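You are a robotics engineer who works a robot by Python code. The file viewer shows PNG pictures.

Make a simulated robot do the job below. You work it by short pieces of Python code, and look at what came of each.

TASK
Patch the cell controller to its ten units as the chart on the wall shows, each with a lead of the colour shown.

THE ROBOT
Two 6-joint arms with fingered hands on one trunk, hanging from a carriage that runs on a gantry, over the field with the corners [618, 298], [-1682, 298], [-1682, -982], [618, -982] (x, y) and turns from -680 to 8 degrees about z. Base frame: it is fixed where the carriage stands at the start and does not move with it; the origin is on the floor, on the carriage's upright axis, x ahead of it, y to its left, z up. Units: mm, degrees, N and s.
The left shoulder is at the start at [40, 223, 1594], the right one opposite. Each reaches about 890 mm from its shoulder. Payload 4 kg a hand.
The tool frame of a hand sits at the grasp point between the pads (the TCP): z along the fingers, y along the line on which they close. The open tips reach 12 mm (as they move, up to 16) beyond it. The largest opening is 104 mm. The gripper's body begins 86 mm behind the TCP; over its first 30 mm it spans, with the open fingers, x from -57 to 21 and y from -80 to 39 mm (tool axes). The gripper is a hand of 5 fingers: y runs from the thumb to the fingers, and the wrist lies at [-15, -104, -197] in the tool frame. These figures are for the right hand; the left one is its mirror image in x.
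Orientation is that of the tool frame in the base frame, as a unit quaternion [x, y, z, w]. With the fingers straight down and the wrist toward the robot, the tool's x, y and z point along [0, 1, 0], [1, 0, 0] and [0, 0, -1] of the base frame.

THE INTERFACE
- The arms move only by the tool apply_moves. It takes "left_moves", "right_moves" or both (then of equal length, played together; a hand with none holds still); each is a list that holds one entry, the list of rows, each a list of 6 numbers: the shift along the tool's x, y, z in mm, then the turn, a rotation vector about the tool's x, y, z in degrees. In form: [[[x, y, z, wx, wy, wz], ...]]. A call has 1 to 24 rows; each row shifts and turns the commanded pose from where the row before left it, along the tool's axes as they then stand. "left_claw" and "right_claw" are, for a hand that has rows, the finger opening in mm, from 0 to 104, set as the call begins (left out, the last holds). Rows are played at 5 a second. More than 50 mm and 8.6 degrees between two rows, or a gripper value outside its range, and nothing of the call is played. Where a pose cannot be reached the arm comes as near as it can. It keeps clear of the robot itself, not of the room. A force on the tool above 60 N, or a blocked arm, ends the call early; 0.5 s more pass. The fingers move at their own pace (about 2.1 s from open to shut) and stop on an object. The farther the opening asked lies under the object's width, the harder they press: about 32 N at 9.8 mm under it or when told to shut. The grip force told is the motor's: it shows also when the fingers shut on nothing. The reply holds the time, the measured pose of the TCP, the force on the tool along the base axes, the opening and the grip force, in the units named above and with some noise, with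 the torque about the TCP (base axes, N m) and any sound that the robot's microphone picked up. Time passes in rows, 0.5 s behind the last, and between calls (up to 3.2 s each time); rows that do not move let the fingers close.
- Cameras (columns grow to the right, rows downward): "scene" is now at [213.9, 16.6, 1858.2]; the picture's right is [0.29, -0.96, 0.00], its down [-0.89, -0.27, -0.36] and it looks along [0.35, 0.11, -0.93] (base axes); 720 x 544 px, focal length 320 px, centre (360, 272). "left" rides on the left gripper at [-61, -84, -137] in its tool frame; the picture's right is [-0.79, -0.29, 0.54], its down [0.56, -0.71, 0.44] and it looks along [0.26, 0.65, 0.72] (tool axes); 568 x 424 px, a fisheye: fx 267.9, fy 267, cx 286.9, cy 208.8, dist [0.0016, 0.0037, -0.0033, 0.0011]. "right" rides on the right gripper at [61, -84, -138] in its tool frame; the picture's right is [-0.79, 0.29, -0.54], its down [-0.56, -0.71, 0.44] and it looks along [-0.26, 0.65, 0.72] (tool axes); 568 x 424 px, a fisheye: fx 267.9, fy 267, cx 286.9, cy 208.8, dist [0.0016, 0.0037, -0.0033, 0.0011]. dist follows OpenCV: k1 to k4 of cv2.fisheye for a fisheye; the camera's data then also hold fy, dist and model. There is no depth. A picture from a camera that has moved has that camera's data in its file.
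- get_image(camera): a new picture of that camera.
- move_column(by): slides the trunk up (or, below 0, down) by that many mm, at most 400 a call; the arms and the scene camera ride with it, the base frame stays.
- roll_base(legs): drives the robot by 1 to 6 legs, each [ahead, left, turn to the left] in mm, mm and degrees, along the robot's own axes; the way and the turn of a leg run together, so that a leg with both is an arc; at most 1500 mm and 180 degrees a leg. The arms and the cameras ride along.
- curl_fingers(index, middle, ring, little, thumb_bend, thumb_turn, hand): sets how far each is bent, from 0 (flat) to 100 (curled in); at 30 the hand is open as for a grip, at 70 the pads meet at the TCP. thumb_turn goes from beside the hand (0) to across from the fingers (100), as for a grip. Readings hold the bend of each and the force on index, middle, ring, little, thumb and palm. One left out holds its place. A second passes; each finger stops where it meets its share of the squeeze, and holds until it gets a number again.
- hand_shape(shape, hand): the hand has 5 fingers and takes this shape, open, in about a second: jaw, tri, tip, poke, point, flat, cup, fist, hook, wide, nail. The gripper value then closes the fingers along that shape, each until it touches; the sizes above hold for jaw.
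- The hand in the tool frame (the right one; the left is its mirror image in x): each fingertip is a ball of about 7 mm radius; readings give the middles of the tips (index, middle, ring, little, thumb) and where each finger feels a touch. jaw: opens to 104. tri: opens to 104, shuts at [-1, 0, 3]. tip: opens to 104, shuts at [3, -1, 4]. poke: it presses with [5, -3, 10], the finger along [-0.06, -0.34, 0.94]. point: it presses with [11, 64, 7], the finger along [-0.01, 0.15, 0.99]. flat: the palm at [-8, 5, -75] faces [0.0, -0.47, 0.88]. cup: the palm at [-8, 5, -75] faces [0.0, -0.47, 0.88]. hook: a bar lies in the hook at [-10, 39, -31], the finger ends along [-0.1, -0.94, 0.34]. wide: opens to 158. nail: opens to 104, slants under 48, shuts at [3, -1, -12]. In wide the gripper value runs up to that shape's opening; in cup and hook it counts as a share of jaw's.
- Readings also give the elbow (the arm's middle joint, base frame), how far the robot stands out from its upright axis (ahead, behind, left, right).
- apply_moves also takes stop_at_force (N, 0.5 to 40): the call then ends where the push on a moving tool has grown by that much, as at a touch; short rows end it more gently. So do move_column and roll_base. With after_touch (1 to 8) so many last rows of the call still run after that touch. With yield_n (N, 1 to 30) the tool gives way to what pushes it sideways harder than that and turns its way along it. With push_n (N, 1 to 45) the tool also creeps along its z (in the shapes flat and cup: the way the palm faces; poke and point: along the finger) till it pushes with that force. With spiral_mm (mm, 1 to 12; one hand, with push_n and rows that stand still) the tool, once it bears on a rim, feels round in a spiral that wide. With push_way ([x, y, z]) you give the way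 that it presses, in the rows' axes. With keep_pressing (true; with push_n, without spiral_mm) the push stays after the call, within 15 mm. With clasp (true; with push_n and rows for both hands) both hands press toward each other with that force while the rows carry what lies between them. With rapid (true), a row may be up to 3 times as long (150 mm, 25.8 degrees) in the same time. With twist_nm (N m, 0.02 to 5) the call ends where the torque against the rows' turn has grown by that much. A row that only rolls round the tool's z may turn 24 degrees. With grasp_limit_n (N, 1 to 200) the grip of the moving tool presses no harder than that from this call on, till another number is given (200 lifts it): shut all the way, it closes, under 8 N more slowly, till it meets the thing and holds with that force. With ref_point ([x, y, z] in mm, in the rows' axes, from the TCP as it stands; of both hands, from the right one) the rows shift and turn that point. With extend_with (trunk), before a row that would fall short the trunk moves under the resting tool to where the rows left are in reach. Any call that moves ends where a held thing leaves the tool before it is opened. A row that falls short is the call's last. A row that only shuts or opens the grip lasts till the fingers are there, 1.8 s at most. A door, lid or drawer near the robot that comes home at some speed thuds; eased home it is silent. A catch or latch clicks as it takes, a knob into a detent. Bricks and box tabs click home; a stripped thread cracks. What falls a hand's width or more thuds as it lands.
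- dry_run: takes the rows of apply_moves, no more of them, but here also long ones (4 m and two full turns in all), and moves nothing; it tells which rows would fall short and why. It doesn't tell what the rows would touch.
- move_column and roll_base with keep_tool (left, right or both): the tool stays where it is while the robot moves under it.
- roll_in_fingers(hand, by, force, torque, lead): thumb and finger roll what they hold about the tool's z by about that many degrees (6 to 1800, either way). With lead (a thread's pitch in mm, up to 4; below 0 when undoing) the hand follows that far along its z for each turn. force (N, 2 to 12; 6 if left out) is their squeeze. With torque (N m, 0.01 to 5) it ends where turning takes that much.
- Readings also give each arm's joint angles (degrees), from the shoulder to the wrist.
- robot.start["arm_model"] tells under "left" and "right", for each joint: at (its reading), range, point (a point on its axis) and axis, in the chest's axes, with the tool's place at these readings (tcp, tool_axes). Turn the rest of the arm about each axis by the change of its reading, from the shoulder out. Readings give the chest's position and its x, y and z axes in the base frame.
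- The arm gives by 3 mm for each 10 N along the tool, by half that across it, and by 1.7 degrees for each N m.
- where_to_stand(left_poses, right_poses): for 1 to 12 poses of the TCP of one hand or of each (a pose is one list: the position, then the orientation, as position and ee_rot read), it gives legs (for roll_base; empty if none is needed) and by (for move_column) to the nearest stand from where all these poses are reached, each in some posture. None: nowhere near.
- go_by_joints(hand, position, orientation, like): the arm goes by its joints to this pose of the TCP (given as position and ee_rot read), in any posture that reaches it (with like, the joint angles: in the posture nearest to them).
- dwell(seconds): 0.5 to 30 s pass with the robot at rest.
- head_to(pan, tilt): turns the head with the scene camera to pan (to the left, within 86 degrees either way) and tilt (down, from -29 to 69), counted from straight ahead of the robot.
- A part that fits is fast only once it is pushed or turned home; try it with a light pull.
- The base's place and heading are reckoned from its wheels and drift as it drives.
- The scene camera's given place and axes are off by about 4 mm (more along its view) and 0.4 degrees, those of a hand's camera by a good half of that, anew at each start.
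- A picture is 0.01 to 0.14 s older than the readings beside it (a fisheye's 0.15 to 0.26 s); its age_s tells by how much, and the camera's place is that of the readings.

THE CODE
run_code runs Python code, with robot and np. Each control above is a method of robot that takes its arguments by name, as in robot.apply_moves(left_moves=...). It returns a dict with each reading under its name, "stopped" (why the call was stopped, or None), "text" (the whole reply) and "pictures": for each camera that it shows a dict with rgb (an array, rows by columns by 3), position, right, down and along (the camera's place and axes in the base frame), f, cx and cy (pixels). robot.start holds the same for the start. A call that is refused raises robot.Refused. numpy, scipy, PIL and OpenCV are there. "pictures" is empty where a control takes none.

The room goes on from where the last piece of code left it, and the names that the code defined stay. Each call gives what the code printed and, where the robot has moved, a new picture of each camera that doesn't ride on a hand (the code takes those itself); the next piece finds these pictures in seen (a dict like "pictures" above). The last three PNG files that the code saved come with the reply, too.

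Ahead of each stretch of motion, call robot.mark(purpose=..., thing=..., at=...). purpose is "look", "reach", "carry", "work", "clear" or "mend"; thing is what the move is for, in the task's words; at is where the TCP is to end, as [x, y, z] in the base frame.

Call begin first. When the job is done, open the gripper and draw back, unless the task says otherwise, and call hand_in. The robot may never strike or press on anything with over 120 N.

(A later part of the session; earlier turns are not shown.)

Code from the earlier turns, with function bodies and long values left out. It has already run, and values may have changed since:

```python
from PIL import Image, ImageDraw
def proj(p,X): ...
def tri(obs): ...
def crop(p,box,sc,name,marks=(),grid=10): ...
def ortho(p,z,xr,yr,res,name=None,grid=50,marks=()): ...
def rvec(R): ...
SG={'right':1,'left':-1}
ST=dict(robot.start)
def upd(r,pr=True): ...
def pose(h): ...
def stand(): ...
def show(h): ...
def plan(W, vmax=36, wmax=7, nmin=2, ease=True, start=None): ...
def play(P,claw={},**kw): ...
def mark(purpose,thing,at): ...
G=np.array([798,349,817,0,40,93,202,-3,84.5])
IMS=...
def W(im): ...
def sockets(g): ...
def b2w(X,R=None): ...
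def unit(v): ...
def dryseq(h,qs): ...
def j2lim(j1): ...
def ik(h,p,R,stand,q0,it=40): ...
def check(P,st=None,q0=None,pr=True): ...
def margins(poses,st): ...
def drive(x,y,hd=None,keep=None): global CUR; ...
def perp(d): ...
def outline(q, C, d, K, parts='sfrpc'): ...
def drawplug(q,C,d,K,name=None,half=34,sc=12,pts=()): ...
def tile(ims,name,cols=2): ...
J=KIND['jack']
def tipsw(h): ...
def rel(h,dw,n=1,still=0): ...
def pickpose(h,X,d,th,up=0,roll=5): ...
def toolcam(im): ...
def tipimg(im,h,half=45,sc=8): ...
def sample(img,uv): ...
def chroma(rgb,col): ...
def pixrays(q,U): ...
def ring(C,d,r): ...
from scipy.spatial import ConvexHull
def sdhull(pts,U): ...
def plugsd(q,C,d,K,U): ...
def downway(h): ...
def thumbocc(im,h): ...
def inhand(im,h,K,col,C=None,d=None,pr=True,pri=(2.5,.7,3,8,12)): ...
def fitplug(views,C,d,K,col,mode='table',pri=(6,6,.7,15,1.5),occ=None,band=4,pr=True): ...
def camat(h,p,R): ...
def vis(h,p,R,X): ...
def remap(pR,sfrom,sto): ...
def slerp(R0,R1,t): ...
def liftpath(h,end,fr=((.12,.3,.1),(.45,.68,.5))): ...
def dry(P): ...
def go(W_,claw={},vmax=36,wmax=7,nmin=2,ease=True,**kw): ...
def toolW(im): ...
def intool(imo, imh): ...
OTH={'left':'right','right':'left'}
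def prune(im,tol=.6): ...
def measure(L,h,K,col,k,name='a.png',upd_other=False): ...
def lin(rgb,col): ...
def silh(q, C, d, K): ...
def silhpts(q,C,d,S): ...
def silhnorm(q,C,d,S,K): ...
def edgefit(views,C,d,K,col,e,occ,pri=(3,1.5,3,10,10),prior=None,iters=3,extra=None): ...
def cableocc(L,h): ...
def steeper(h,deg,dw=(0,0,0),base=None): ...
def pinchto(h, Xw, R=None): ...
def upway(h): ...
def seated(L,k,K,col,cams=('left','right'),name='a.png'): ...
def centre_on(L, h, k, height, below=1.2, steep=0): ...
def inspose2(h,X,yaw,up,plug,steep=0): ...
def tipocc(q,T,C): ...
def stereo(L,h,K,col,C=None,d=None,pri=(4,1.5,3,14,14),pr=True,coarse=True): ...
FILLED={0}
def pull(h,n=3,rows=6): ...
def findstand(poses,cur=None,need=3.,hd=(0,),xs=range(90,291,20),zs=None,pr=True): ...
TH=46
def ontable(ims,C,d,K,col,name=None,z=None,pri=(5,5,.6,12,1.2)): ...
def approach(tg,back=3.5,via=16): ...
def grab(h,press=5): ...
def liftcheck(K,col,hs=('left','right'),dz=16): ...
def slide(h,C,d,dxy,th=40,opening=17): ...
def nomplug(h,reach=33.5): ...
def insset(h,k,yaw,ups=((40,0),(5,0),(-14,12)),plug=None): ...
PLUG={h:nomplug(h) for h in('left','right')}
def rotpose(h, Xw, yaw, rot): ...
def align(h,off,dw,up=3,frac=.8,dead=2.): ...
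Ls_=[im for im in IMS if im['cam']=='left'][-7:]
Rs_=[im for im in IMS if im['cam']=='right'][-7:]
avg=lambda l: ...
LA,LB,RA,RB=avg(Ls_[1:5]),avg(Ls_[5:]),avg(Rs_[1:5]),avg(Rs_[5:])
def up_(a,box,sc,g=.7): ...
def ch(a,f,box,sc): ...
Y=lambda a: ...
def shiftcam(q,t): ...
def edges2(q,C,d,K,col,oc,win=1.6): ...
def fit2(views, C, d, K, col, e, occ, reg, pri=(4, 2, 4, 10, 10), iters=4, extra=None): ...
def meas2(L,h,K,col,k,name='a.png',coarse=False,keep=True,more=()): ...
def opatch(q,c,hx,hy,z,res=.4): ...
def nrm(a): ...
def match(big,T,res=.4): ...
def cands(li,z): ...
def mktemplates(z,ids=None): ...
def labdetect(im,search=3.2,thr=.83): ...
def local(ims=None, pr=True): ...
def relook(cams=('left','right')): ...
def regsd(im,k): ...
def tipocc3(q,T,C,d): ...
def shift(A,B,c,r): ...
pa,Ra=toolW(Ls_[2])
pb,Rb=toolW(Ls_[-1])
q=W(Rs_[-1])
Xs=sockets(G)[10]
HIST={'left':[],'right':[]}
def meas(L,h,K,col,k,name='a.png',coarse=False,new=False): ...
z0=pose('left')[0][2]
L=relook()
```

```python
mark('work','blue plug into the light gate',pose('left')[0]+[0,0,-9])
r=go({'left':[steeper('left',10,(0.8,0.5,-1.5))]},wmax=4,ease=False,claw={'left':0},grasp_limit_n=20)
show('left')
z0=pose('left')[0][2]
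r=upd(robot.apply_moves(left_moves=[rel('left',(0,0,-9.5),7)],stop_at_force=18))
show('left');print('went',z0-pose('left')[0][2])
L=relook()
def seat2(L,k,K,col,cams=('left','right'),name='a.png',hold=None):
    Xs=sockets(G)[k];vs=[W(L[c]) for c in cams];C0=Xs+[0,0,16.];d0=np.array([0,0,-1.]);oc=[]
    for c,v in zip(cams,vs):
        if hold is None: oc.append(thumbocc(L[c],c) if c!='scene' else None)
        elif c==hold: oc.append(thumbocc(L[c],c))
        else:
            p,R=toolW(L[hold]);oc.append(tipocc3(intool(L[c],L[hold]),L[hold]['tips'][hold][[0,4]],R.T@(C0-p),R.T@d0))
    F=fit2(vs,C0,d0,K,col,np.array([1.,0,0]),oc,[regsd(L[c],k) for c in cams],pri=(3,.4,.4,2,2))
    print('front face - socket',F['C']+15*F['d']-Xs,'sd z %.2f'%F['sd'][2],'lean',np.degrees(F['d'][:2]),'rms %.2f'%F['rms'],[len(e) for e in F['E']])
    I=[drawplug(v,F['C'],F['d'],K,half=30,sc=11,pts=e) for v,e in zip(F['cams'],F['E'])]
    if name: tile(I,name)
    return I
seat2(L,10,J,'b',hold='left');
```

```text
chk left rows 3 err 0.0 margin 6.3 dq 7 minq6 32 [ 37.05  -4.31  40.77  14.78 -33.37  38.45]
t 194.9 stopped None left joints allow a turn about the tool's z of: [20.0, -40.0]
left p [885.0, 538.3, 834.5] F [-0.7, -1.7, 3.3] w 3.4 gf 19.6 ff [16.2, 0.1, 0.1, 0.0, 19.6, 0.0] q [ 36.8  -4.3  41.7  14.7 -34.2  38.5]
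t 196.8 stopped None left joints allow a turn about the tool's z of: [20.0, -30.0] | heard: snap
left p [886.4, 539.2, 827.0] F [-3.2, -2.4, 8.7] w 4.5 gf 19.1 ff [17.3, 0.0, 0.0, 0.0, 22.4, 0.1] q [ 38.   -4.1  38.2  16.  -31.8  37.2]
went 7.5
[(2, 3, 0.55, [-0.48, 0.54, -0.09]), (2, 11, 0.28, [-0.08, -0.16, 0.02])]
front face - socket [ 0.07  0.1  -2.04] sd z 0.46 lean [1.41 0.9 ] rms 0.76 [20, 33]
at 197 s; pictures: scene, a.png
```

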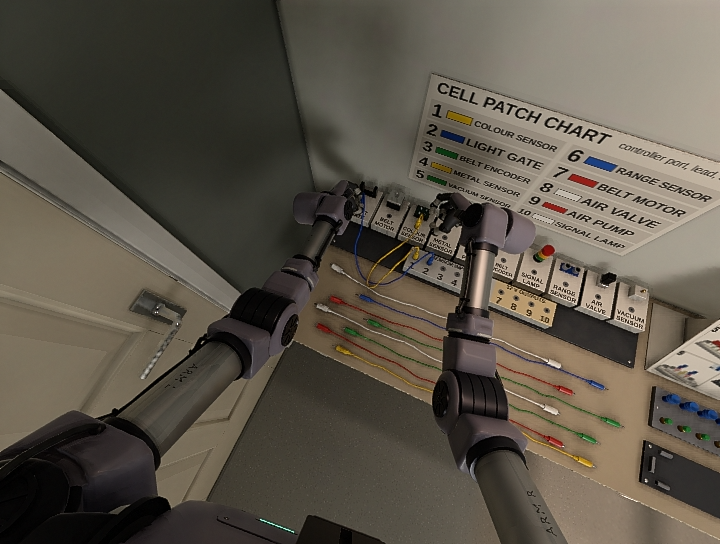

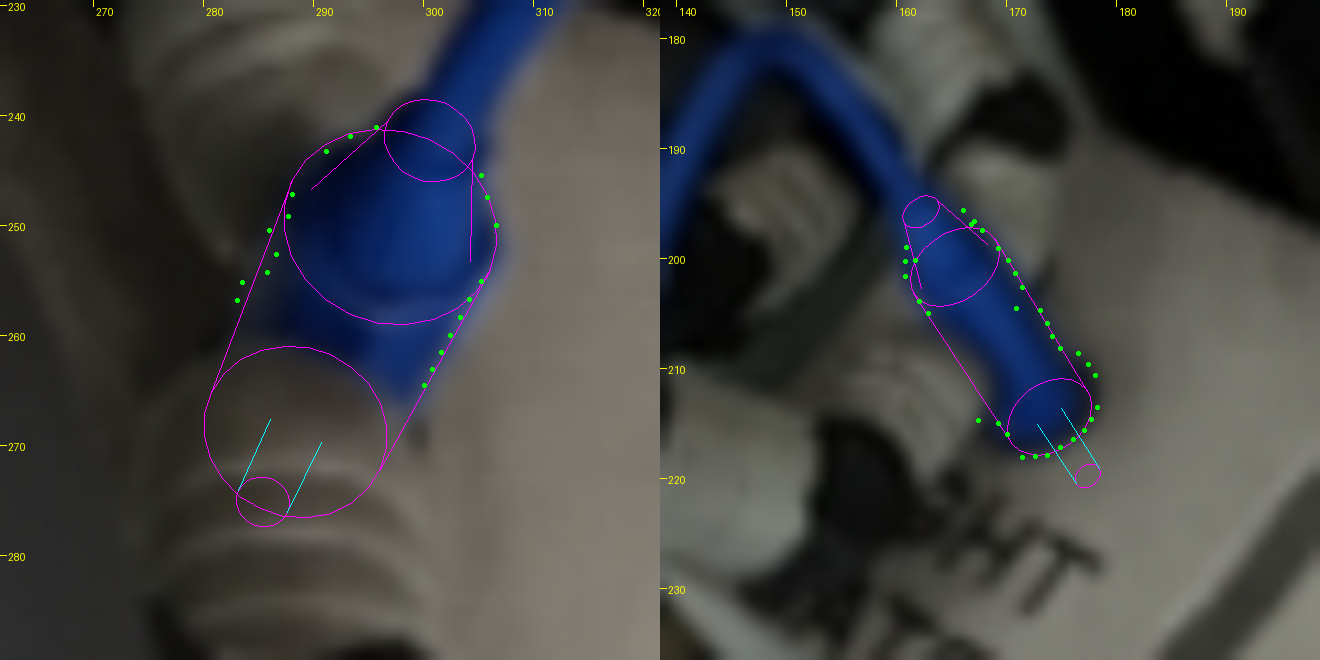

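```python
mark('work','light pull on the blue plug in the light gate',pose('left')[0]+[0,0,2])
r=pull('left')
L=relook(('left','right','scene'))
seated(L,10,J,'b');FILLED.add(10)
ortho(W(L['scene']),786,(460,800),(-270,600),.55,'b.png',grid=50)
```

```text
t 198.1 stopped None left joints allow a turn about the tool's z of: [20.0, -40.0]
left p [883.3, 539.8, 830.1] F [-0.2, -0.3, -3.5] w 2.3 gf 12.8 ff [11.8, 0.0, 0.1, 0.1, 11.7, 0.1] q [ 37.3  -4.2  40.   15.3 -33.1  37.8]
pull: rose 3.1 mean [1.86, 0.02, -3.06]
[(2, 4, 0.48, [0.38, -0.22, 0.38]), (2, 11, 0.32, [-0.11, -0.26, -0.07]), (13, 0, 0.23, [0.05, 0.07, -0.09])]
front face - socket [ 0.11  0.92 -0.63] lean [4.3  2.77] rms 0.91 [19, 40]
at 198 s; pictures: scene, a.png, b.png
```

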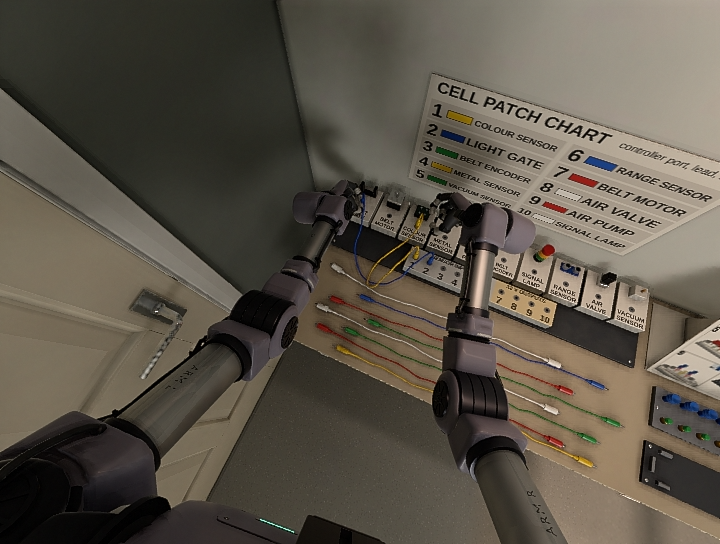

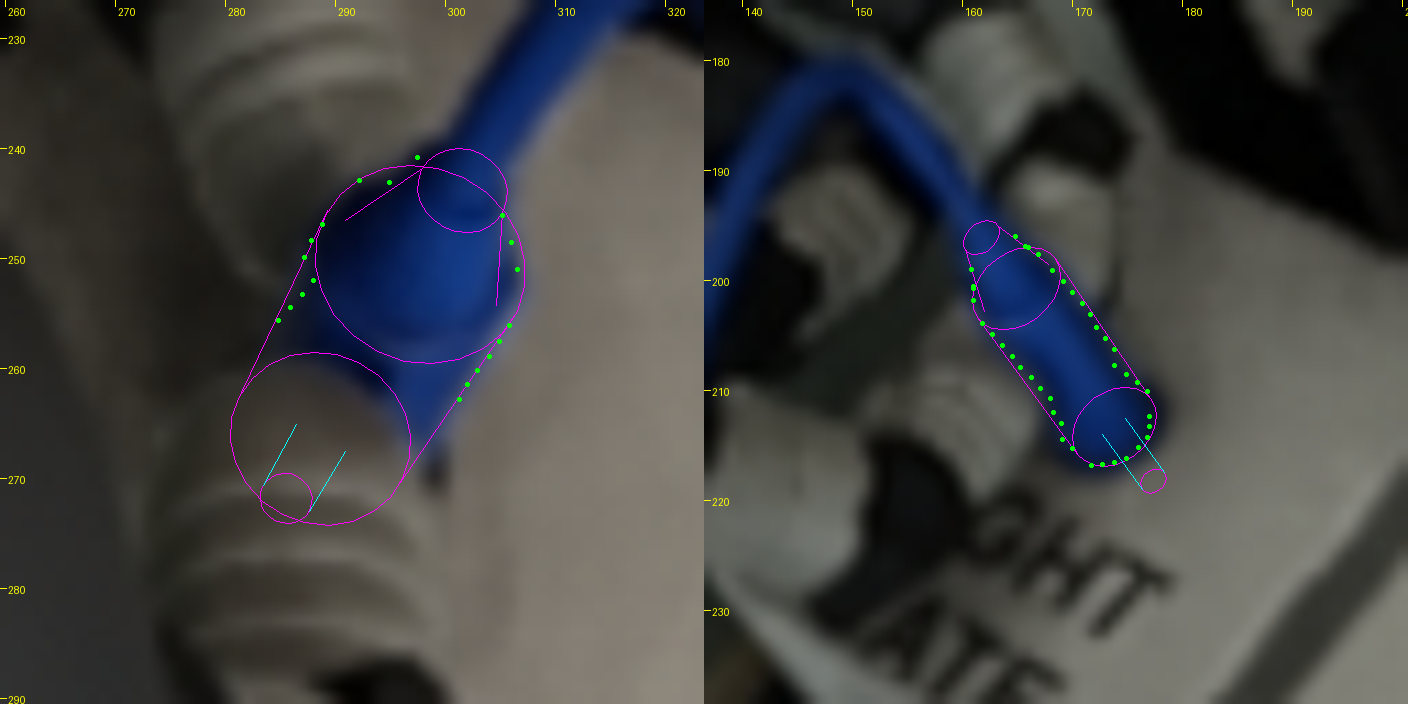

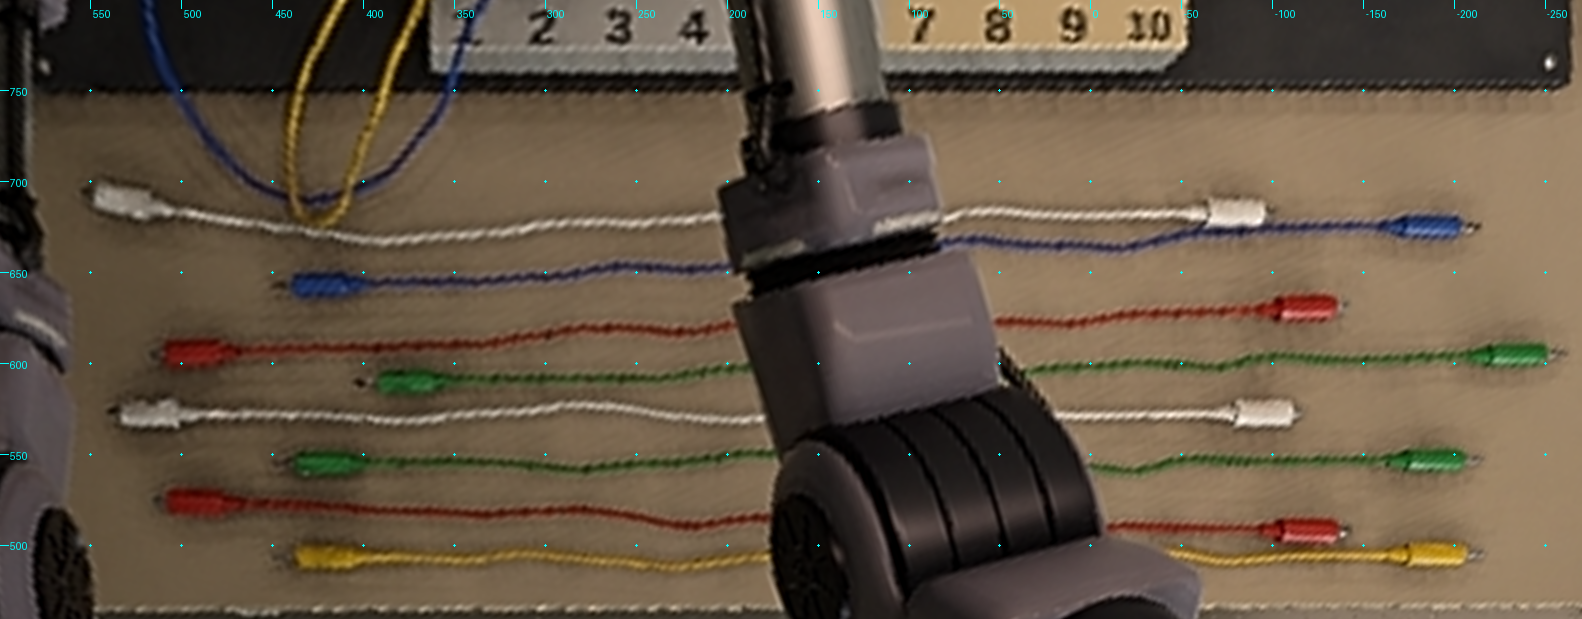

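```python
print(np.array(ST['left_fingertips']),np.array(ST['right_fingertips']))
# pairs of pictures taken together
pairs=[]
for i,im in enumerate(IMS):
    if im['cam'] in('left','right') and 'tool' in im:
        for jm in IMS[max(0,i-2):i+3]:
            if jm['cam']==OTH[im['cam']] and 'tool' in jm and np.allclose(jm['tool']['left'][0],im['tool']['left'][0]) and np.allclose(jm['tool']['right'][0],im['tool']['right'][0]):
                q=intool(im,jm);uv=proj(q,np.array([0,0,-50.]));D=np.linalg.norm(q['position']-[0,0,-50])
                if 50<uv[0]<520 and 50<uv[1]<380 and not any(np.linalg.norm(q['position']-p[2]['position'])<25 and p[1]['cam']==jm['cam'] for p in pairs): pairs.append((im,jm,q));print(len(pairs)-1,i,'sees',jm['cam'],q['position'],uv,round(D),jm['tips'][jm['cam']][0])
                break
```

```text
[[ -7.2   8.9 -11.4]
 [  9.8  -3.2 -58.3]
 [ 26.6  -3.7 -66.3]
 [ 42.8  -6.8 -70.6]
 [  0.2  -9.4 -12.3]] [[  7.5  16.8 -11.3]
 [-10.3  -4.1 -47.3]
 [-27.1  -6.8 -55.4]
 [-42.   -9.  -61.7]
 [ -0.1 -18.6 -13.2]]
0 49 sees left [-227.15 -154.21   35.03] [ 92.78 179.17] 287 [ -6.8   6.7 -12. ]
1 51 sees right [243.83 -82.27  26.85] [461.34 245.55] 269 [  7.5   8.7 -11.6]
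2 52 sees left [-208.52  -97.37   54.71] [ 97.03 181.12] 253 [ -6.8   6.7 -12. ]
3 54 sees right [245.51 -97.27   4.46] [425.58 249.99] 270 [  7.5   8.7 -11.6]
4 55 sees left [-178.4   -81.83   60.11] [ 83.91 179.84] 225 [ -6.8   6.7 -12. ]
5 56 sees right [266.71 -92.1   34.33] [450.33 245.62] 294 [  7.5   8.7 -11.6]
6 57 sees left [-205.73  -85.67   84.36] [ 74.19 180.67] 260 [ -6.8   6.7 -12. ]
7 62 sees right [285.07 -96.75 -45.16] [439.52 255.04] 301 [  6.7   6.6 -13.8]
8 78 sees left [-190.38 -260.64    8.71] [ 92.62 210.02] 328 [ -6.8   6.7 -12. ]
9 84 sees left [-202.55 -267.75  -59.87] [104.1  216.71] 336 [ -5.1   5.2 -13.9]
10 96 sees right [282.05 -56.39  76.4 ] [497.44 239.07] 314 [  7.1   8.6 -11.7]
11 97 sees left [-253.22 -112.54   98.54] [ 89.04 177.45] 314 [ -6.8   8.4 -12.5]
12 99 sees right [309.62 -85.71  57.88] [474.2  264.26] 339 [  7.9   7.7 -11.3]
13 100 sees left [-219.64 -114.56  130.4 ] [ 52.11 169.42] 306 [ -6.8   8.4 -12.5]
14 108 sees right [331.05 -86.23 -23.68] [464.25 272.73] 343 [  7.3   6.6 -12.1]
15 116 sees left [-289.28 -168.08 -200.18] [114.33 179.96] 367 [ -7.    7.7 -10.6]
16 119 sees left [-293.33 -168.75 -229.02] [123.9  194.04] 383 [ -7.4   7.7 -12.4]
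17 125 sees left [-232.65 -246.69  -42.26] [135.54 182.02] 339 [ -7.4   7.7 -12.4]
18 127 sees left [-235.69 -258.53  -15.29] [134.88 184.09] 352 [ -7.4   7.7 -12.4]
19 143 sees left [-243.56 -256.73  -75.66] [139.74 192.73] 355 [ -7.2   8.6 -12.2]
at 198 s; pictures: none, as the robot has not moved
```

```python
def handmodel(h):
    c=[((6.5,9,-12),(9,29,-14),7.5),((9,29,-14),(11,47,-30),8.5),((11,47,-30),(11,42,-72),10)]
    for x,dz in((-10,0),(-28,-5),(-45,-13)):
        c+=[((x,-5,-52+dz),(x,0,-33+dz),7.5),((x,0,-33+dz),(x,22,-32+dz),8.5),((x,22,-32+dz),(x*1.05,42,-72+dz),9.5)]
    c+=[((1,-11,-13),(0,-32,-13),8.5),((0,-32,-13),(0,-50,-36),10),((0,-48,-40),(-3,-45,-100),17)]
    for x in(5,-15,-40): c+=[((x,38,-80+x*.2),(x*.8-3,-55,-150),17)]
    c+=[((-15,-60,-155),(-15,-104,-197),42),((61,-84,-138),(55,-100,-160),22)]
    m=np.array([1 if h=='right' else -1,1,1.])
    return [(np.array(a)*m,np.array(b)*m,r) for a,b,r in c]
def drawhand(q,h,half=110,sc=4):
    c=proj(q,np.array([0,-20,-70.]));x0,y0=int(c[0]-half),int(c[1]-half)
    im=crop(q,(x0,y0,x0+2*half,y0+2*half),sc,None,grid=0);im=im.point(lambda v:int(min(255,255*(v/255*1.5)**.7)));dr=ImageDraw.Draw(im)
    for a,b,r in handmodel(h):
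        P=proj(q,np.r_[ring(a,unit(a-q['position']),r),ring(b,unit(b-q['position']),r)]);H=P[ConvexHull(P).vertices]
        dr.line([tuple((p-[x0,y0]+.5)*sc) for p in list(H)+[H[0]]],fill=(0,255,0))
    return im
tile([drawhand(pairs[i][2],pairs[i][1]['cam'],90,4) for i in(4,3,9,16,13,10)],'a.png',3)
```

```text
at 198 s; pictures: none, as the robot has not moved
```

```python
import os;print(os.getcwd(),os.listdir('.')[:30])
I=[drawhand(pairs[i][2],pairs[i][1]['cam'],90,3.4) for i in(4,3,9,16,13,10)]
tile(I,'h.png',3);print(Image.open('h.png').size)
```

```text
/workdir/runs/start0 ['now.json', '.link', 's0.png', '.new', 'a.png', '.mark', 'c.png', '.shown', 'printed.txt', 'left.png', 'pics', 'b.png', 'right.png']
(1836, 1224)
at 198 s; pictures: h.png
```

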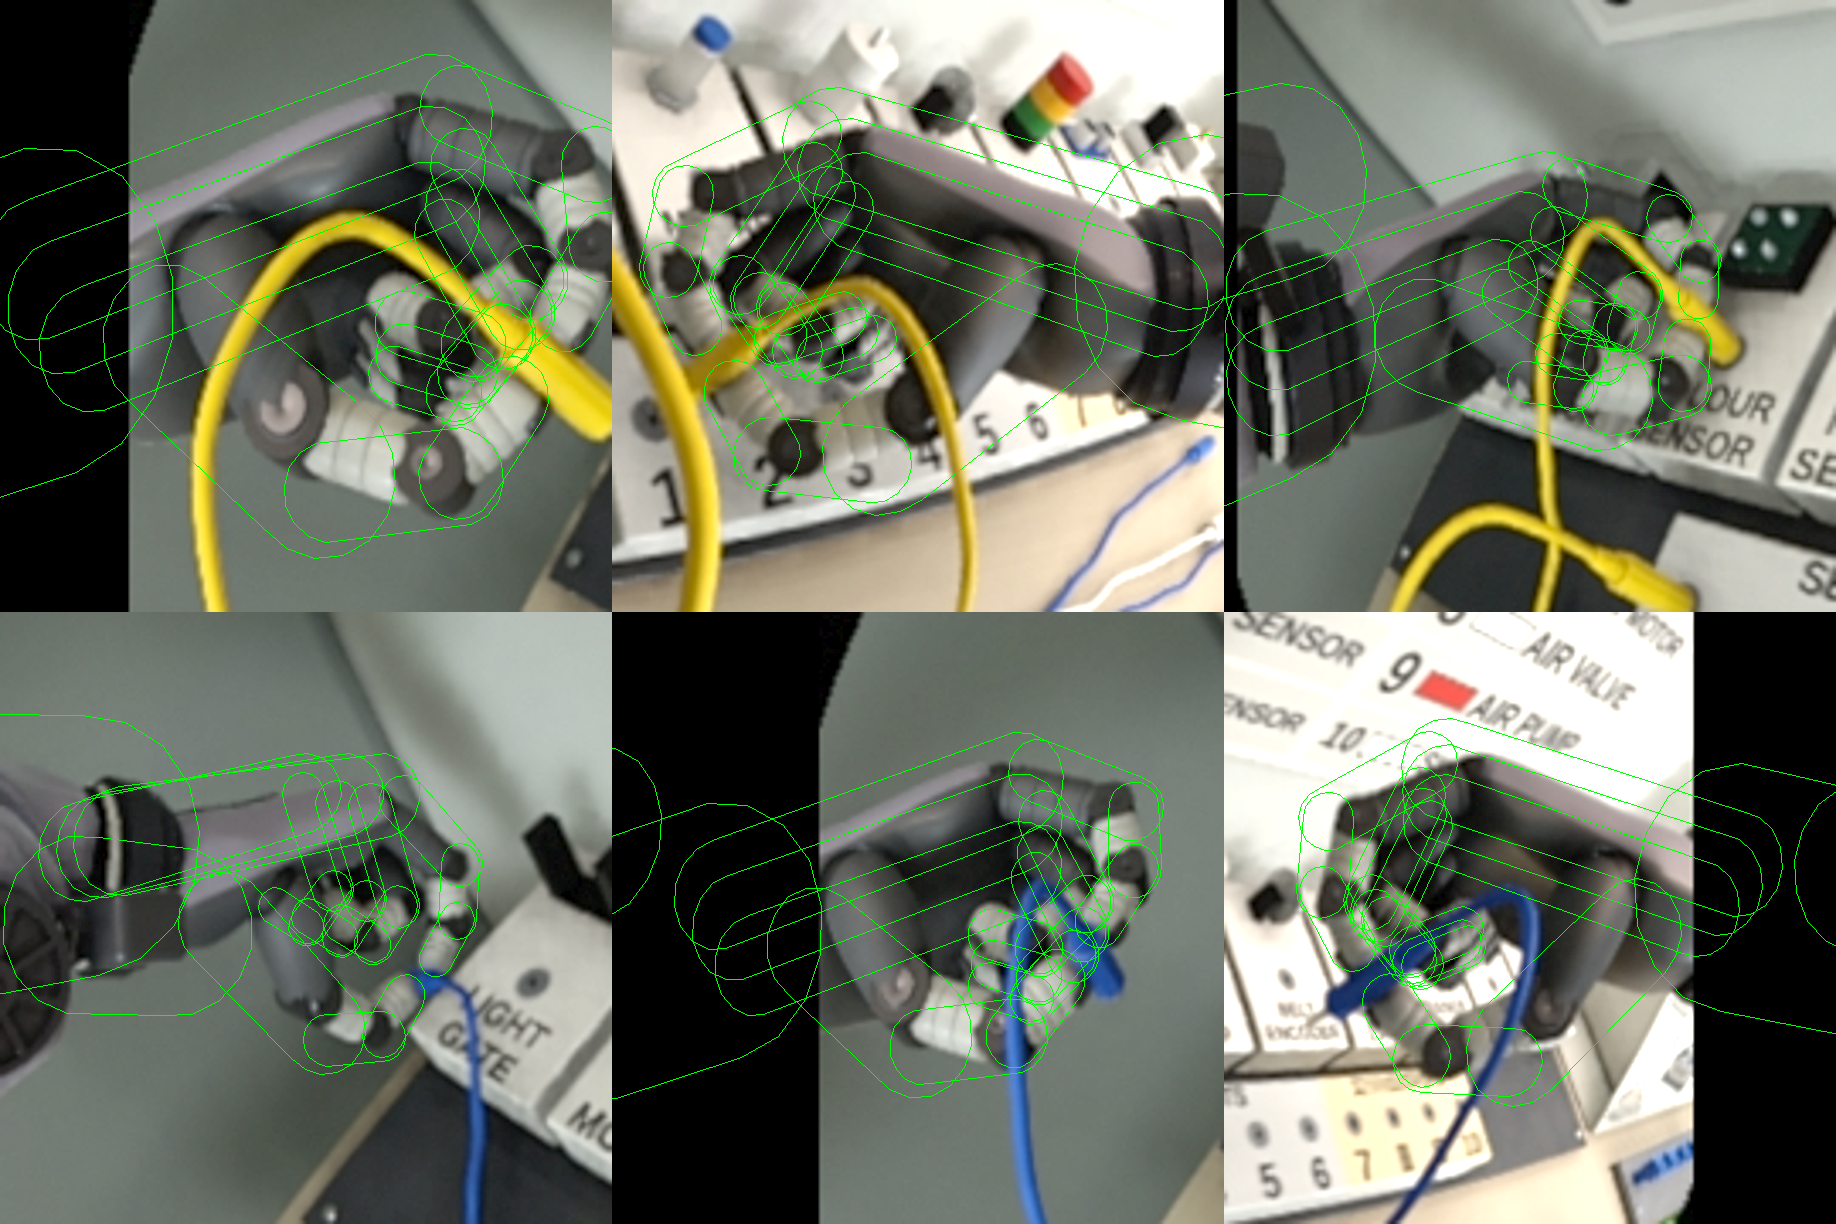

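```python
def tp(i,ti,xy,half=90,sc=3.4):
    q=pairs[i][2];c=proj(q,np.array([0,-20,-70.]));x0,y0=int(c[0]-half),int(c[1]-half)
    return q,np.array([x0+(xy[0]-612*(ti%3))/sc-.5,y0+(xy[1]-612*(ti//3))/sc-.5])
for nm,a,b,c in(('iMCP',(430,122),(405,800),(1010,785)),('iPIP',(562,152),(455,862),(1122,812)),('iDIP',(588,245),(455,920),(1133,875)),('tIP',(437,468),(378,1038),(1025,1045)),('tMCP',(283,415),(305,1003),(905,990)),('tCMC',(210,240),(282,900),(850,880)),('mPIP',(520,290),(400,900),(1075,890)),('mDIP',(450,322),(378,940),(1050,935))):
    print(nm,*tri([tp(4,0,a),tp(16,3,b),tp(13,4,c)]))
```

```text
iMCP [-13.06  34.6  -74.14] [array([ 0.5, -2.6]), array([-3. ,  2.6]), array([ 1.8, -2.6])]
iPIP [-12.64  43.33 -34.59] [array([3. , 1.7]), array([-0.4, -0. ]), array([-1.9, -1.6])]
iDIP [ -8.59  27.4  -15.51] [array([2.5, 0.8]), array([-0.4,  0.1]), array([-1.5, -1. ])]
tIP [  1.72 -32.29 -13.97] [array([5.2, 3.4]), array([-0.1, -0.7]), array([-3.7, -1.8])]
tMCP [ -1.41 -42.83 -54.13] [array([1.3, 1.2]), array([ 1.3, -1.9]), array([-2.2,  1.9])]
tCMC [-13.89 -27.38 -92.48] [array([-0.4,  4. ]), array([ 1.2, -1.6]), array([-0.6, -0.8])]
mPIP [  7.59  20.73 -34.58] [array([-0.1, -4.8]), array([-0.7,  1.1]), array([0.6, 2. ])]
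mDIP [  5.73   1.24 -35.22] [array([5.6, 1.2]), array([ 0.1, -0.5]), array([-4.2, -0.3])]
at 198 s; pictures: none, as the robot has not moved
```

```python
def handmodel(h):
    c=[((6.5,9,-12),(9,27,-15),7.5),((9,27,-15),(12,44,-34),8.5),((12,44,-34),(12,36,-74),10)]
    for x,dz in((-9,0),(-27,-6),(-44,-13)):
        c+=[((x,-4,-52+dz),(x,1,-35+dz),7.5),((x,1,-35+dz),(x,21,-34+dz),8.5),((x,21,-34+dz),(x*1.08,34,-72+dz*.7),9.5)]
    c+=[((1,-11,-13),(-1,-32,-14),9),((-1,-32,-14),(0,-43,-54),11),((0,-43,-54),(8,-28,-95),15)]
    for x in(8,-18,-44): c+=[((x,28,-82+x*.15),(x*.75-4,-55,-150),15)]
    c+=[((-15,-68,-160),(-15,-104,-197),42),((61,-84,-138),(55,-100,-160),24)]
    m=np.array([1 if h=='right' else -1,1,1.])
    return [(np.array(a)*m,np.array(b)*m,r) for a,b,r in c]
HN=['i3','i2','i1']+[f+str(k) for f in'mrl' for k in(3,2,1)]+['t3','t2','t1','p1','p2','p3','wrist','cam']
def spheres(h):
    P=[];Rr=[];N=[]
    for (a,b,r),nm in zip(handmodel(h),HN):
        for s in np.linspace(0,1,max(3,int(np.linalg.norm(b-a)/5))): P.append(a+s*(b-a));Rr.append(r);N.append(nm)
    return np.array(P),np.array(Rr),N
SPH={h:spheres(h) for h in('left','right')}
OH={10:35,11:42,12:18,13:48,14:45,15:32,16:85,17:25,18:42,19:28};OW={10:22,11:20,12:20,13:10,14:17,15:16,16:16,17:23,18:18,19:18}
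def boxd(P,lo,hi): return np.linalg.norm(np.maximum(np.maximum(lo-P,P-hi),0),axis=1)+np.minimum(np.maximum(lo-P,P-hi).max(1),0)
def clear(h,p,R,filled,skip=None,top=True):
    P,Rr,N=SPH[h];p,R=b2w(p,R);Pw=P@R.T+p;X=sockets(G);out={}
    def add(nm,d):
        d=d-Rr;j=d.argmin();out[nm]=(round(float(d[j]),1),N[j])
    for k in filled:
        if k!=skip: add('plug%d'%k,np.linalg.norm(Pw-np.c_[np.full(len(Pw),X[k][0]),np.full(len(Pw),X[k][1]),np.clip(Pw[:,2],820,852)],axis=1)-6.5)
    for k in range(10,20):
        w=OW[k];add('orn%d'%k,boxd(Pw,np.array([933-min(w,20),X[k][1]-w,800]),np.array([952,X[k][1]+w,820+OH[k]])))
    if top:
        add('units',boxd(Pw,np.array([841,-253,780]),np.array([952,579,820.])));add('ctrl',boxd(Pw,np.array([756,-38,780]),np.array([824,364,820.])))
    add('wall',975-Pw[:,0])
    return sorted(out.items(),key=lambda kv:kv[1][0])
def inscheck(h,k,yaw,filled,plug=None):
    w={}
    for _,p,R in insset(h,k,yaw,((0,0),(-6,0),(-7,12),(-14,12)),plug):
        for nm,v in clear(h,p,R,filled,k,top=False):
            if nm not in w or v[0]<w[nm][0]: w[nm]=v
    return sorted(w.items(),key=lambda kv:kv[1][0])[:2]
order=[(2,15),(3,13),(4,19),(5,17),(6,11),(7,18),(8,14),(9,16)];fl=set(FILLED)
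for i,k in order:
    print('port',i+1,[(yaw,inscheck('right',i,yaw,fl)[0]) for yaw in(-15,0,15)]);fl.add(i)
    for yaw in(15,25,35,45,55): print('   unit',k,'L',yaw,inscheck('left',k,yaw,fl))
    fl.add(k)
```

```text
port 3 [(-15, ('plug1', (23.4, 't3'))), (0, ('plug1', (26.0, 't3'))), (15, ('plug1', (23.6, 'i3')))]
   unit 15 L 15 [('orn15', (-8.8, 'i2')), ('orn14', (7.8, 'm1'))]
   unit 15 L 25 [('orn15', (-5.2, 'i2')), ('orn14', (14.8, 'i1'))]
   unit 15 L 35 [('orn15', (-0.5, 'i2')), ('orn14', (14.1, 'i1'))]
   unit 15 L 45 [('orn15', (4.0, 'i2')), ('orn14', (14.6, 'i1'))]
   unit 15 L 55 [('orn15', (9.0, 'i2')), ('orn14', (16.3, 'i1'))]
port 4 [(-15, ('plug2', (23.4, 't3'))), (0, ('plug2', (26.0, 't3'))), (15, ('plug2', (23.6, 'i3')))]
   unit 13 L 15 [('plug12', (-13.0, 'l1')), ('orn13', (-1.7, 'i2'))]
   unit 13 L 25 [('plug12', (-2.6, 'r1')), ('orn13', (3.5, 'i2'))]
   unit 13 L 35 [('orn13', (7.7, 'i2')), ('plug12', (8.1, 'r1'))]
   unit 13 L 45 [('plug0', (10.1, 'p3')), ('orn13', (12.5, 'i2'))]
   unit 13 L 55 [('plug0', (1.5, 'p3')), ('plug1', (16.9, 'l3'))]
port 5 [(-15, ('plug3', (23.4, 't3'))), (0, ('plug3', (26.0, 't3'))), (15, ('plug3', (23.6, 'i3')))]
   unit 19 L 15 [('orn19', (-10.6, 'i2')), ('orn18', (7.7, 'm1'))]
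   unit 19 L 25 [('orn19', (-8.3, 'i2')), ('orn18', (15.3, 'i1'))]
   unit 19 L 35 [('orn19', (-3.4, 'i2')), ('orn18', (13.5, 'i1'))]
   unit 19 L 45 [('orn19', (0.7, 'i2')), ('orn18', (13.1, 'i1'))]
   unit 19 L 55 [('orn19', (5.6, 'i2')), ('orn18', (14.5, 'i1'))]
port 6 [(-15, ('plug4', (23.4, 't3'))), (0, ('plug4', (26.0, 't3'))), (15, ('plug4', (23.6, 'i3')))]
   unit 17 L 15 [('orn17', (-9.9, 'i2')), ('orn16', (4.8, 'p1'))]
   unit 17 L 25 [('orn17', (-7.9, 'i2')), ('orn16', (9.7, 'i1'))]
   unit 17 L 35 [('orn17', (-6.6, 'i2')), ('orn16', (13.8, 'i1'))]
   unit 17 L 45 [('orn17', (-1.6, 'i2')), ('orn16', (15.8, 'i1'))]
   unit 17 L 55 [('orn17', (2.5, 'i2')), ('orn16', (17.5, 'i1'))]
port 7 [(-15, ('plug5', (23.4, 't3'))), (0, ('plug5', (26.0, 't3'))), (15, ('plug5', (23.6, 'i3')))]
   unit 11 L 15 [('plug10', (-13.0, 'l1')), ('orn11', (-12.1, 'i2'))]
   unit 11 L 25 [('orn11', (-9.3, 'i2')), ('plug10', (-2.6, 'r1'))]
   unit 11 L 35 [('orn11', (-4.6, 'i2')), ('plug10', (8.1, 'r1'))]
   unit 11 L 45 [('orn11', (-0.4, 'i2')), ('orn10', (10.6, 'i1'))]
   unit 11 L 55 [('orn11', (4.3, 'i2')), ('orn10', (11.0, 'i1'))]
port 8 [(-15, ('plug6', (23.4, 't3'))), (0, ('plug6', (26.0, 't3'))), (15, ('plug6', (23.6, 'i3')))]
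   unit 18 L 15 [('plug17', (-13.0, 'l1')), ('orn18', (-11.3, 'i2'))]
   unit 18 L 25 [('orn18', (-8.3, 'i2')), ('plug17', (-2.6, 'r1'))]
   unit 18 L 35 [('orn18', (-3.3, 'i2')), ('plug17', (8.1, 'r1'))]
   unit 18 L 45 [('orn18', (0.9, 'i2')), ('orn17', (13.3, 'i1'))]
   unit 18 L 55 [('orn18', (5.8, 'i2')), ('orn17', (13.0, 'i1'))]
port 9 [(-15, ('plug7', (23.4, 't3'))), (0, ('plug7', (26.0, 't3'))), (15, ('plug7', (23.6, 'i3')))]
   unit 14 L 15 [('plug13', (-13.0, 'l1')), ('orn14', (-9.6, 'i2'))]
   unit 14 L 25 [('orn14', (-6.5, 'i2')), ('plug13', (-2.6, 'r1'))]
   unit 14 L 35 [('orn14', (-1.5, 'i2')), ('plug13', (8.1, 'r1'))]
   unit 14 L 45 [('orn14', (2.9, 'i2')), ('plug2', (8.9, 'p3'))]
   unit 14 L 55 [('plug2', (1.2, 'p3')), ('orn14', (7.8, 'i2'))]
port 10 [(-15, ('plug8', (23.4, 't3'))), (0, ('plug8', (26.0, 't3'))), (15, ('plug8', (23.6, 'i3')))]
   unit 16 L 15 [('plug15', (-13.0, 'l1')), ('orn16', (-9.0, 'i2'))]
   unit 16 L 25 [('orn16', (-5.4, 'i2')), ('plug15', (-2.6, 'r1'))]
   unit 16 L 35 [('orn16', (-0.7, 'i2')), ('plug15', (8.1, 'r1'))]
   unit 16 L 45 [('orn16', (3.9, 'i2')), ('plug6', (7.8, 'p3'))]
   unit 16 L 55 [('plug6', (2.2, 'p3')), ('orn16', (8.8, 'i2'))]
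at 198 s; pictures: none, as the robot has not moved
```

```python
def drawboxes(q,ks,box,sc):
    x0,y0=box[:2];im=crop(q,box,sc,None,grid=0);dr=ImageDraw.Draw(im);X=sockets(G)
    for k in ks:
        w=OW[k];xs=(933-min(w,20),952);ys=(X[k][1]-w,X[k][1]+w);zs=(820,820+OH[k])
        for a in range(8):
            for b in (1,2,4):
                if not a&b:
                    P=np.array([[xs[c&1],ys[c>>1&1],zs[c>>2]] for c in(a,a|b)]);dr.line([tuple((p-[x0,y0]+.5)*sc) for p in proj(q,P)],fill=(0,255,0))
    return im
# best stored hand view of each unit
X=sockets(G);I=[]
for k in range(13,20):
    best=[]
    for i,im in enumerate(IMS):
        if k in im['obs']:
            q=W(im);best.append((np.linalg.norm(q['position']-X[k])/q['f'],i))
    for s,i in sorted(best)[:1]:
        q=W(IMS[i]);c=proj(q,X[k]+[35,0,15]);hf=int(65/s);print(k,i,IMS[i]['cam'],round(s,2),q['position'])
        I.append(drawboxes(q,[k],(int(c[0])-hf,int(c[1])-hf,int(c[0])+hf,int(c[1])+hf),230/hf))
tile(I,'a.png',4)
for k in(15,):
    for yaw in(35,45,55):
        print(k,yaw);findstand(insset('left',k,yaw),hd=(7.3,0),xs=range(150,311,20))
for yaw in(-10,0,15): print('port3',yaw);findstand(insset('right',2,yaw),hd=(7.3,0),xs=range(150,311,20))
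```

```text
13 81 left 0.79 [806.4  393.04 987.94]
14 83 left 0.9 [820.72 365.77 986.41]
15 83 left 1.13 [820.72 365.77 986.41]
16 81 left 1.5 [806.4  393.04 987.94]
17 8 right 1.47 [ 588.43 -138.71 1058.5 ]
18 10 right 1.23 [ 589.57 -138.06  959.08]
19 10 right 1.26 [ 589.57 -138.06  959.08]
15 35
stand [ 190.    -49.39 1355.4     0.  ] margin 6.4 (now -90.6)
15 45
stand [ 190.    -78.58 1355.4     0.  ] margin 6.1 (now -71.5)
15 55
stand [ 200.   -107.64 1355.4     0.  ] margin 6.3 (now -101.8)
port3 -10
stand [ 130.   294.  1355.4    7.3] margin 2.9 (now -3.2)
port3 0
stand [ 130.   294.  1355.4    7.3] margin 6.4 (now 0.2)
port3 15
stay 5.617209114951529
at 198 s; pictures: a.png
```

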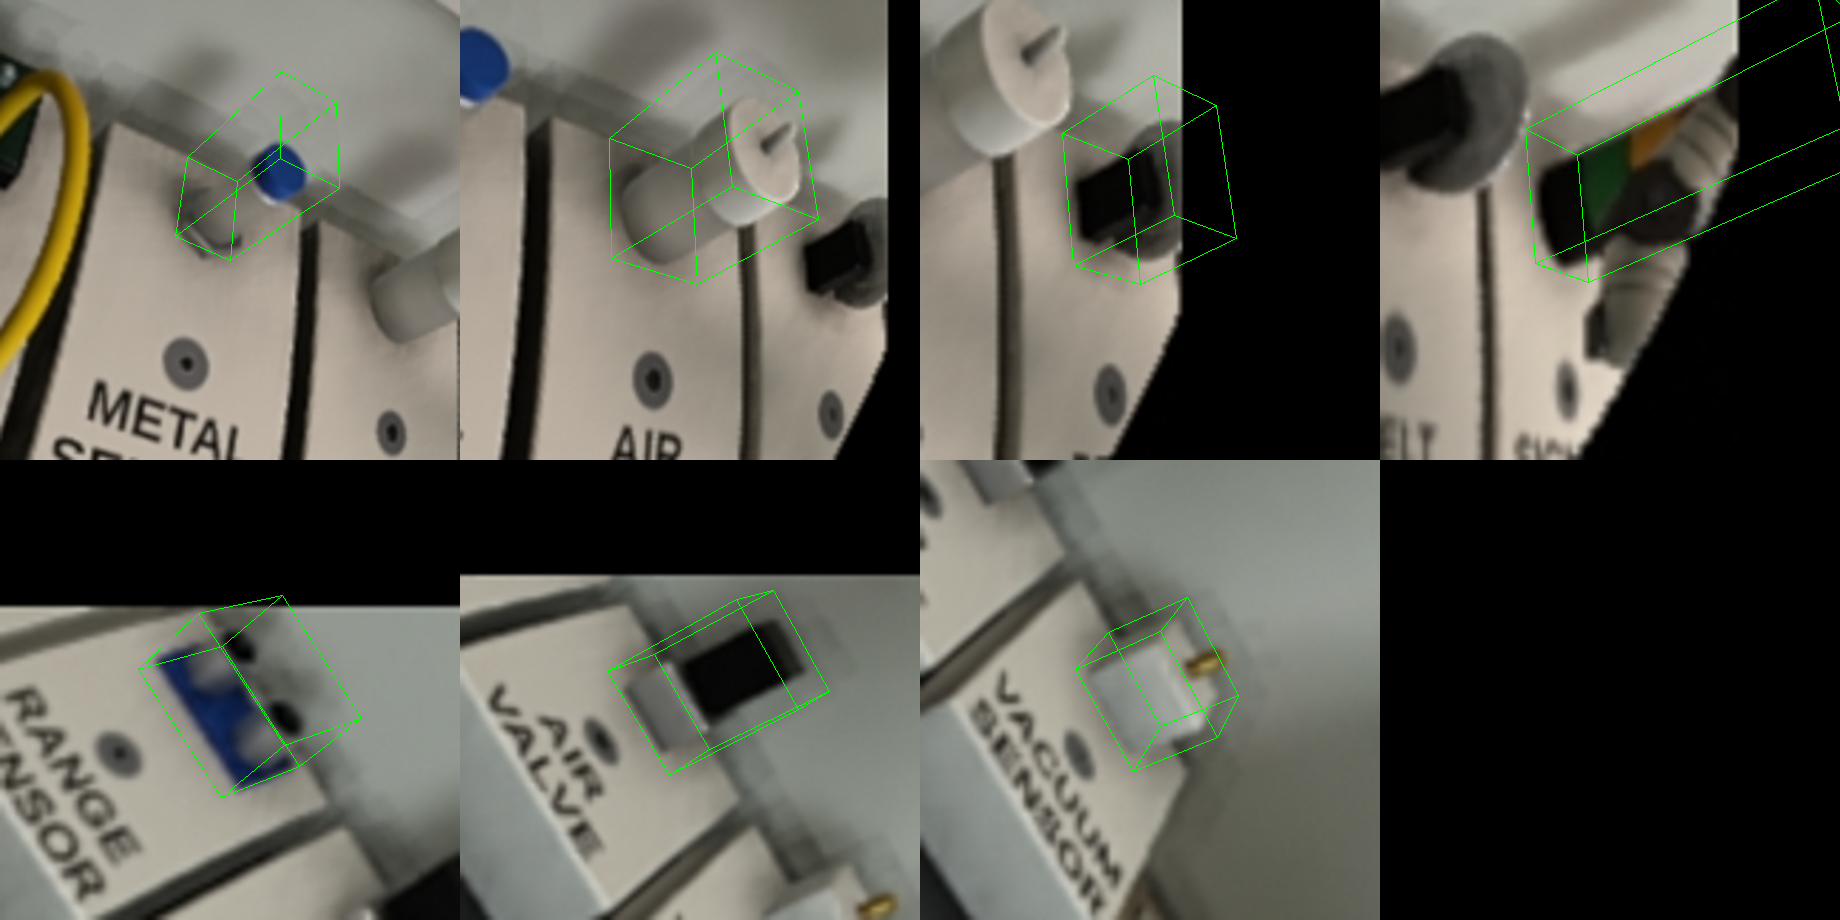

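```python
OW.update({13:8,14:14,15:15,16:13,17:21,18:15,19:15})
S0=L['scene']
LEAD={'G2':((546,418),(547,-187)),'G1':((590,377),(605,-233)),'Y2':((493,418),(495,-187)),'B2':((643,422),(676,-186)),'R2':((523,494),(508,-117)),'R1':((606,494),(631,-117)),'W2':((572,518),(573,-93)),'W1':((690,533),(682,-78))}
def locate(nm,ims,K,col,name='a.png'):
    out={};I=[]
    for h,c in zip(('left','right'),LEAD[nm]):
        C,d,im=ontable(ims,c,(0,SG[h]*1.,0) if SG['left']>0 else (0,-SG[h]*1.,0),K,col);out[h]=(C,d);I+=im
    if name: tile(I,name,4)
    return out
print(SG,ST['left_elbow'],ST['right_elbow'])
PG=locate('G2',[S0],J,'g')
def pickset(PG,ups=(3,60)): return [(h,*pickpose(h,(C[0],C[1],789.3),d,TH,u,0)) for h,(C,d) in PG.items() for u in ups]
st,m=findstand(pickset(PG),hd=(0,7.3),xs=range(70,171,20))
for hd in(0,4,7.3):
    for x in(100,120,140): print(hd,x,[round(margins(pickset(PG),(x,y,1355,hd)).min(),1) for y in(30,60,90,115,140)])
```

```text
{'right': 1, 'left': -1} [448.4, 528.1, 1097.8] [470.9, 183.7, 1087.4]
plug [545.54 422.03 785.78] [0.01 1.   0.  ] rms 0.52 [46]
plug [ 547.34 -187.04  785.76] [ 0.01 -1.   -0.01] rms 0.53 [42]
stand [  60.   117.  1355.4    0. ] margin 1.1 (now -26.4)
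0 100 [np.float64(-10.7), np.float64(-7.2), np.float64(-3.4), np.float64(-0.2), np.float64(-2.9)]
0 120 [np.float64(-11.6), np.float64(-7.9), np.float64(-4.0), np.float64(-0.6), np.float64(-3.5)]
0 140 [np.float64(-7.5), np.float64(-8.6), np.float64(-4.6), np.float64(-1.0), np.float64(-4.0)]
4 100 [np.float64(-8.2), np.float64(-4.5), np.float64(-0.6), np.float64(-2.5), np.float64(-5.7)]
4 120 [np.float64(-9.2), np.float64(-5.3), np.float64(-1.2), np.float64(-2.9), np.float64(-6.2)]
4 140 [np.float64(-10.1), np.float64(-6.1), np.float64(-1.9), np.float64(-3.3), np.float64(-6.7)]
7.3 100 [np.float64(-6.1), np.float64(-2.3), np.float64(-1.7), np.float64(-4.8), np.float64(-7.8)]
7.3 120 [np.float64(-7.1), np.float64(-3.1), np.float64(-2.0), np.float64(-5.2), np.float64(-8.3)]
7.3 140 [np.float64(-8.2), np.float64(-4.1), np.float64(-2.2), np.float64(-5.5), np.float64(-8.8)]
at 198 s; pictures: a.png
```

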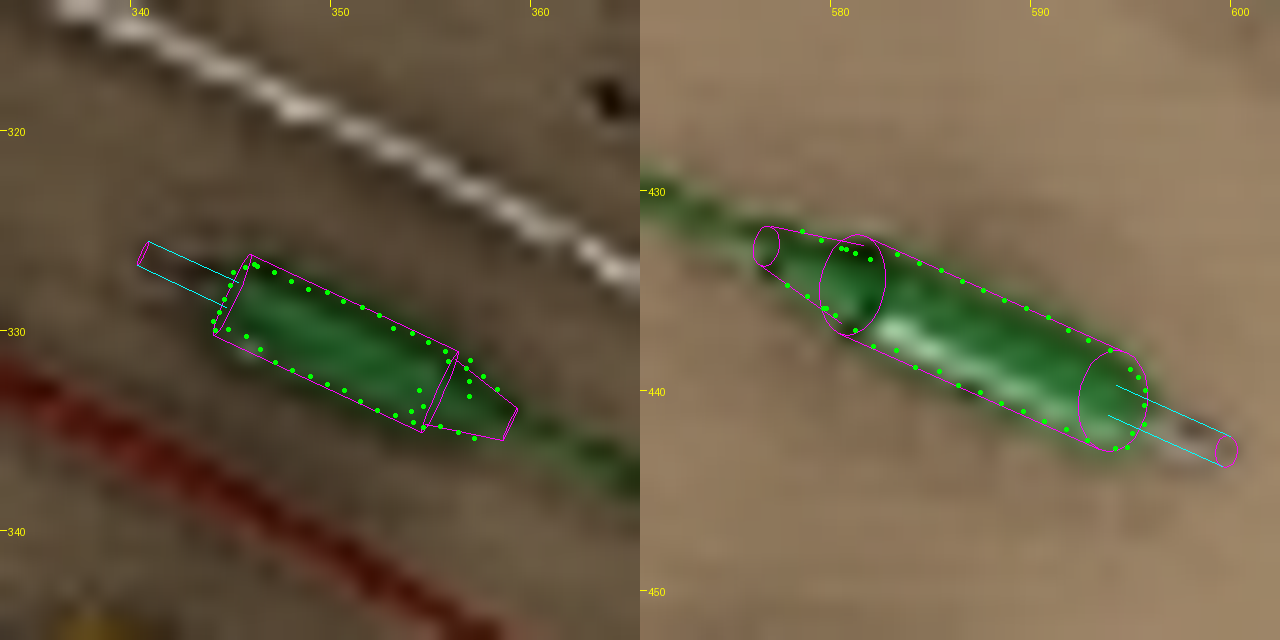

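```python
for x in(-120,-80,-40,0,40,80): print(x,margins(pickset(PG,(3,40,70)),(x,117,1355,0)),ik('left',*pickset(PG)[0][1:],(x,117,1355,0),[10,-5,70,-30,-40,20])[0])
```

```text
-120 [-44.49  -3.97   2.09 -30.34  -4.71   1.83] [ 40.95  -3.54   7.75 -98.19 -41.99  72.74]
-80 [-1.13  4.75  6.89 -1.48  4.55  6.96] [ 32.92  -4.12  18.62 -93.41 -43.41  65.69]
-40 [5.47 5.08 3.63 5.3  5.13 3.68] [ 21.02  -5.32  38.41 -86.52 -44.    54.19]
0 [4.81 3.34 2.13 4.78 3.32 2.12] [ 12.42  -6.19  50.86 -83.77 -44.34  48.65]
40 [4.06 2.46 1.09 4.03 2.43 1.07] [  4.9   -6.94  60.45 -82.67 -44.3   45.58]
80 [3.41 1.62 0.06 3.37 1.59 0.04] [ -2.08  -7.59  68.3  -82.63 -43.91  44.16]
at 198 s; pictures: none, as the robot has not moved
```

```python
def go2(W_,claw={},vmax=30,wmax=6,nmin=2,ease=True,pre=0,**kw):
    P=plan(W_,vmax,wmax,nmin,ease);check(P)
    if not dry(P): raise RuntimeError('unreachable')
    if pre: P={h:(np.r_[[ps[0]]*pre,ps],[Rs[0]]*pre+list(Rs)) for h,(ps,Rs) in P.items()}
    return play(P,claw,**kw)
def backdir(h):
    z=-pose(h)[1][:,2];return unit([z[0],z[1],0])
def pathclear(P,filled,skip=None):
    for h,(ps,Rs) in P.items():
        w=min([clear(h,p,R,filled,skip)[0]+(i,) for i,(p,R) in enumerate(zip(ps,Rs)) if i>0],key=lambda t:t[1][0]);print(' clear',h,w)
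ST1=(20,117,stand()[2],0)
hov={h:pickpose(h,(C[0],C[1],789.3),d,TH,60,0) for h,(C,d) in PG.items()}
mid={}
for h in hov:
    p1,R1=remap(hov[h],ST1,stand());p0,R0=pose(h);p=p0+.65*(p1-p0);p[2]=935;mid[h]=(p,slerp(R0,R1,.6))
print(mid['left'][0],mid['right'][0])
p,R=pose('left');b=backdir('left');pr_,Rr_=pose('right')
WL=[(p+36*b+[0,0,14],R),(p+55*b+[-25,0,70],slerp(R,mid['left'][1],.15)),mid['left']]
WR=[(pr_+.08*(mid['right'][0]-pr_)+[0,0,6],slerp(Rr_,mid['right'][1],.08)),(pr_+.33*(mid['right'][0]-pr_)+[0,0,10],slerp(Rr_,mid['right'][1],.33)),mid['right']]
P=plan({'left':WL,'right':WR},30,6);check(P);pathclear(P,FILLED,10);print(dry(P))
```

```text
[754.47 629.1  935.  ] [795.81 153.5  935.  ]
 chk left rows 14 err 0.0 margin 0.3 dq 10 minq6 35 [ 18.3  -11.54  86.57 -34.03 -66.5   18.16]
 chk right rows 14 err 0.0 margin -5.1 dq 6 minq6 67 [ 16.57 -16.57  90.99 -30.62 -69.52   0.4 ]
 clear left ('orn10', (7.3, 'i2'), 1)
 clear right ('wall', (61.2, 'p3'), 1)
DRY {'right hand would fall short': "row 6, 7, 8, 9, 10, 11, 12, 13, 14 (row 6: the arm would meet the robot's body; short by 18.0 mm and 4.0 degrees; the last pose is in reach with the trunk moved by 200.0 mm; with extend_with the robot looks for a place from which the rows are in reach)"}
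False
at 198 s; pictures: scene
```

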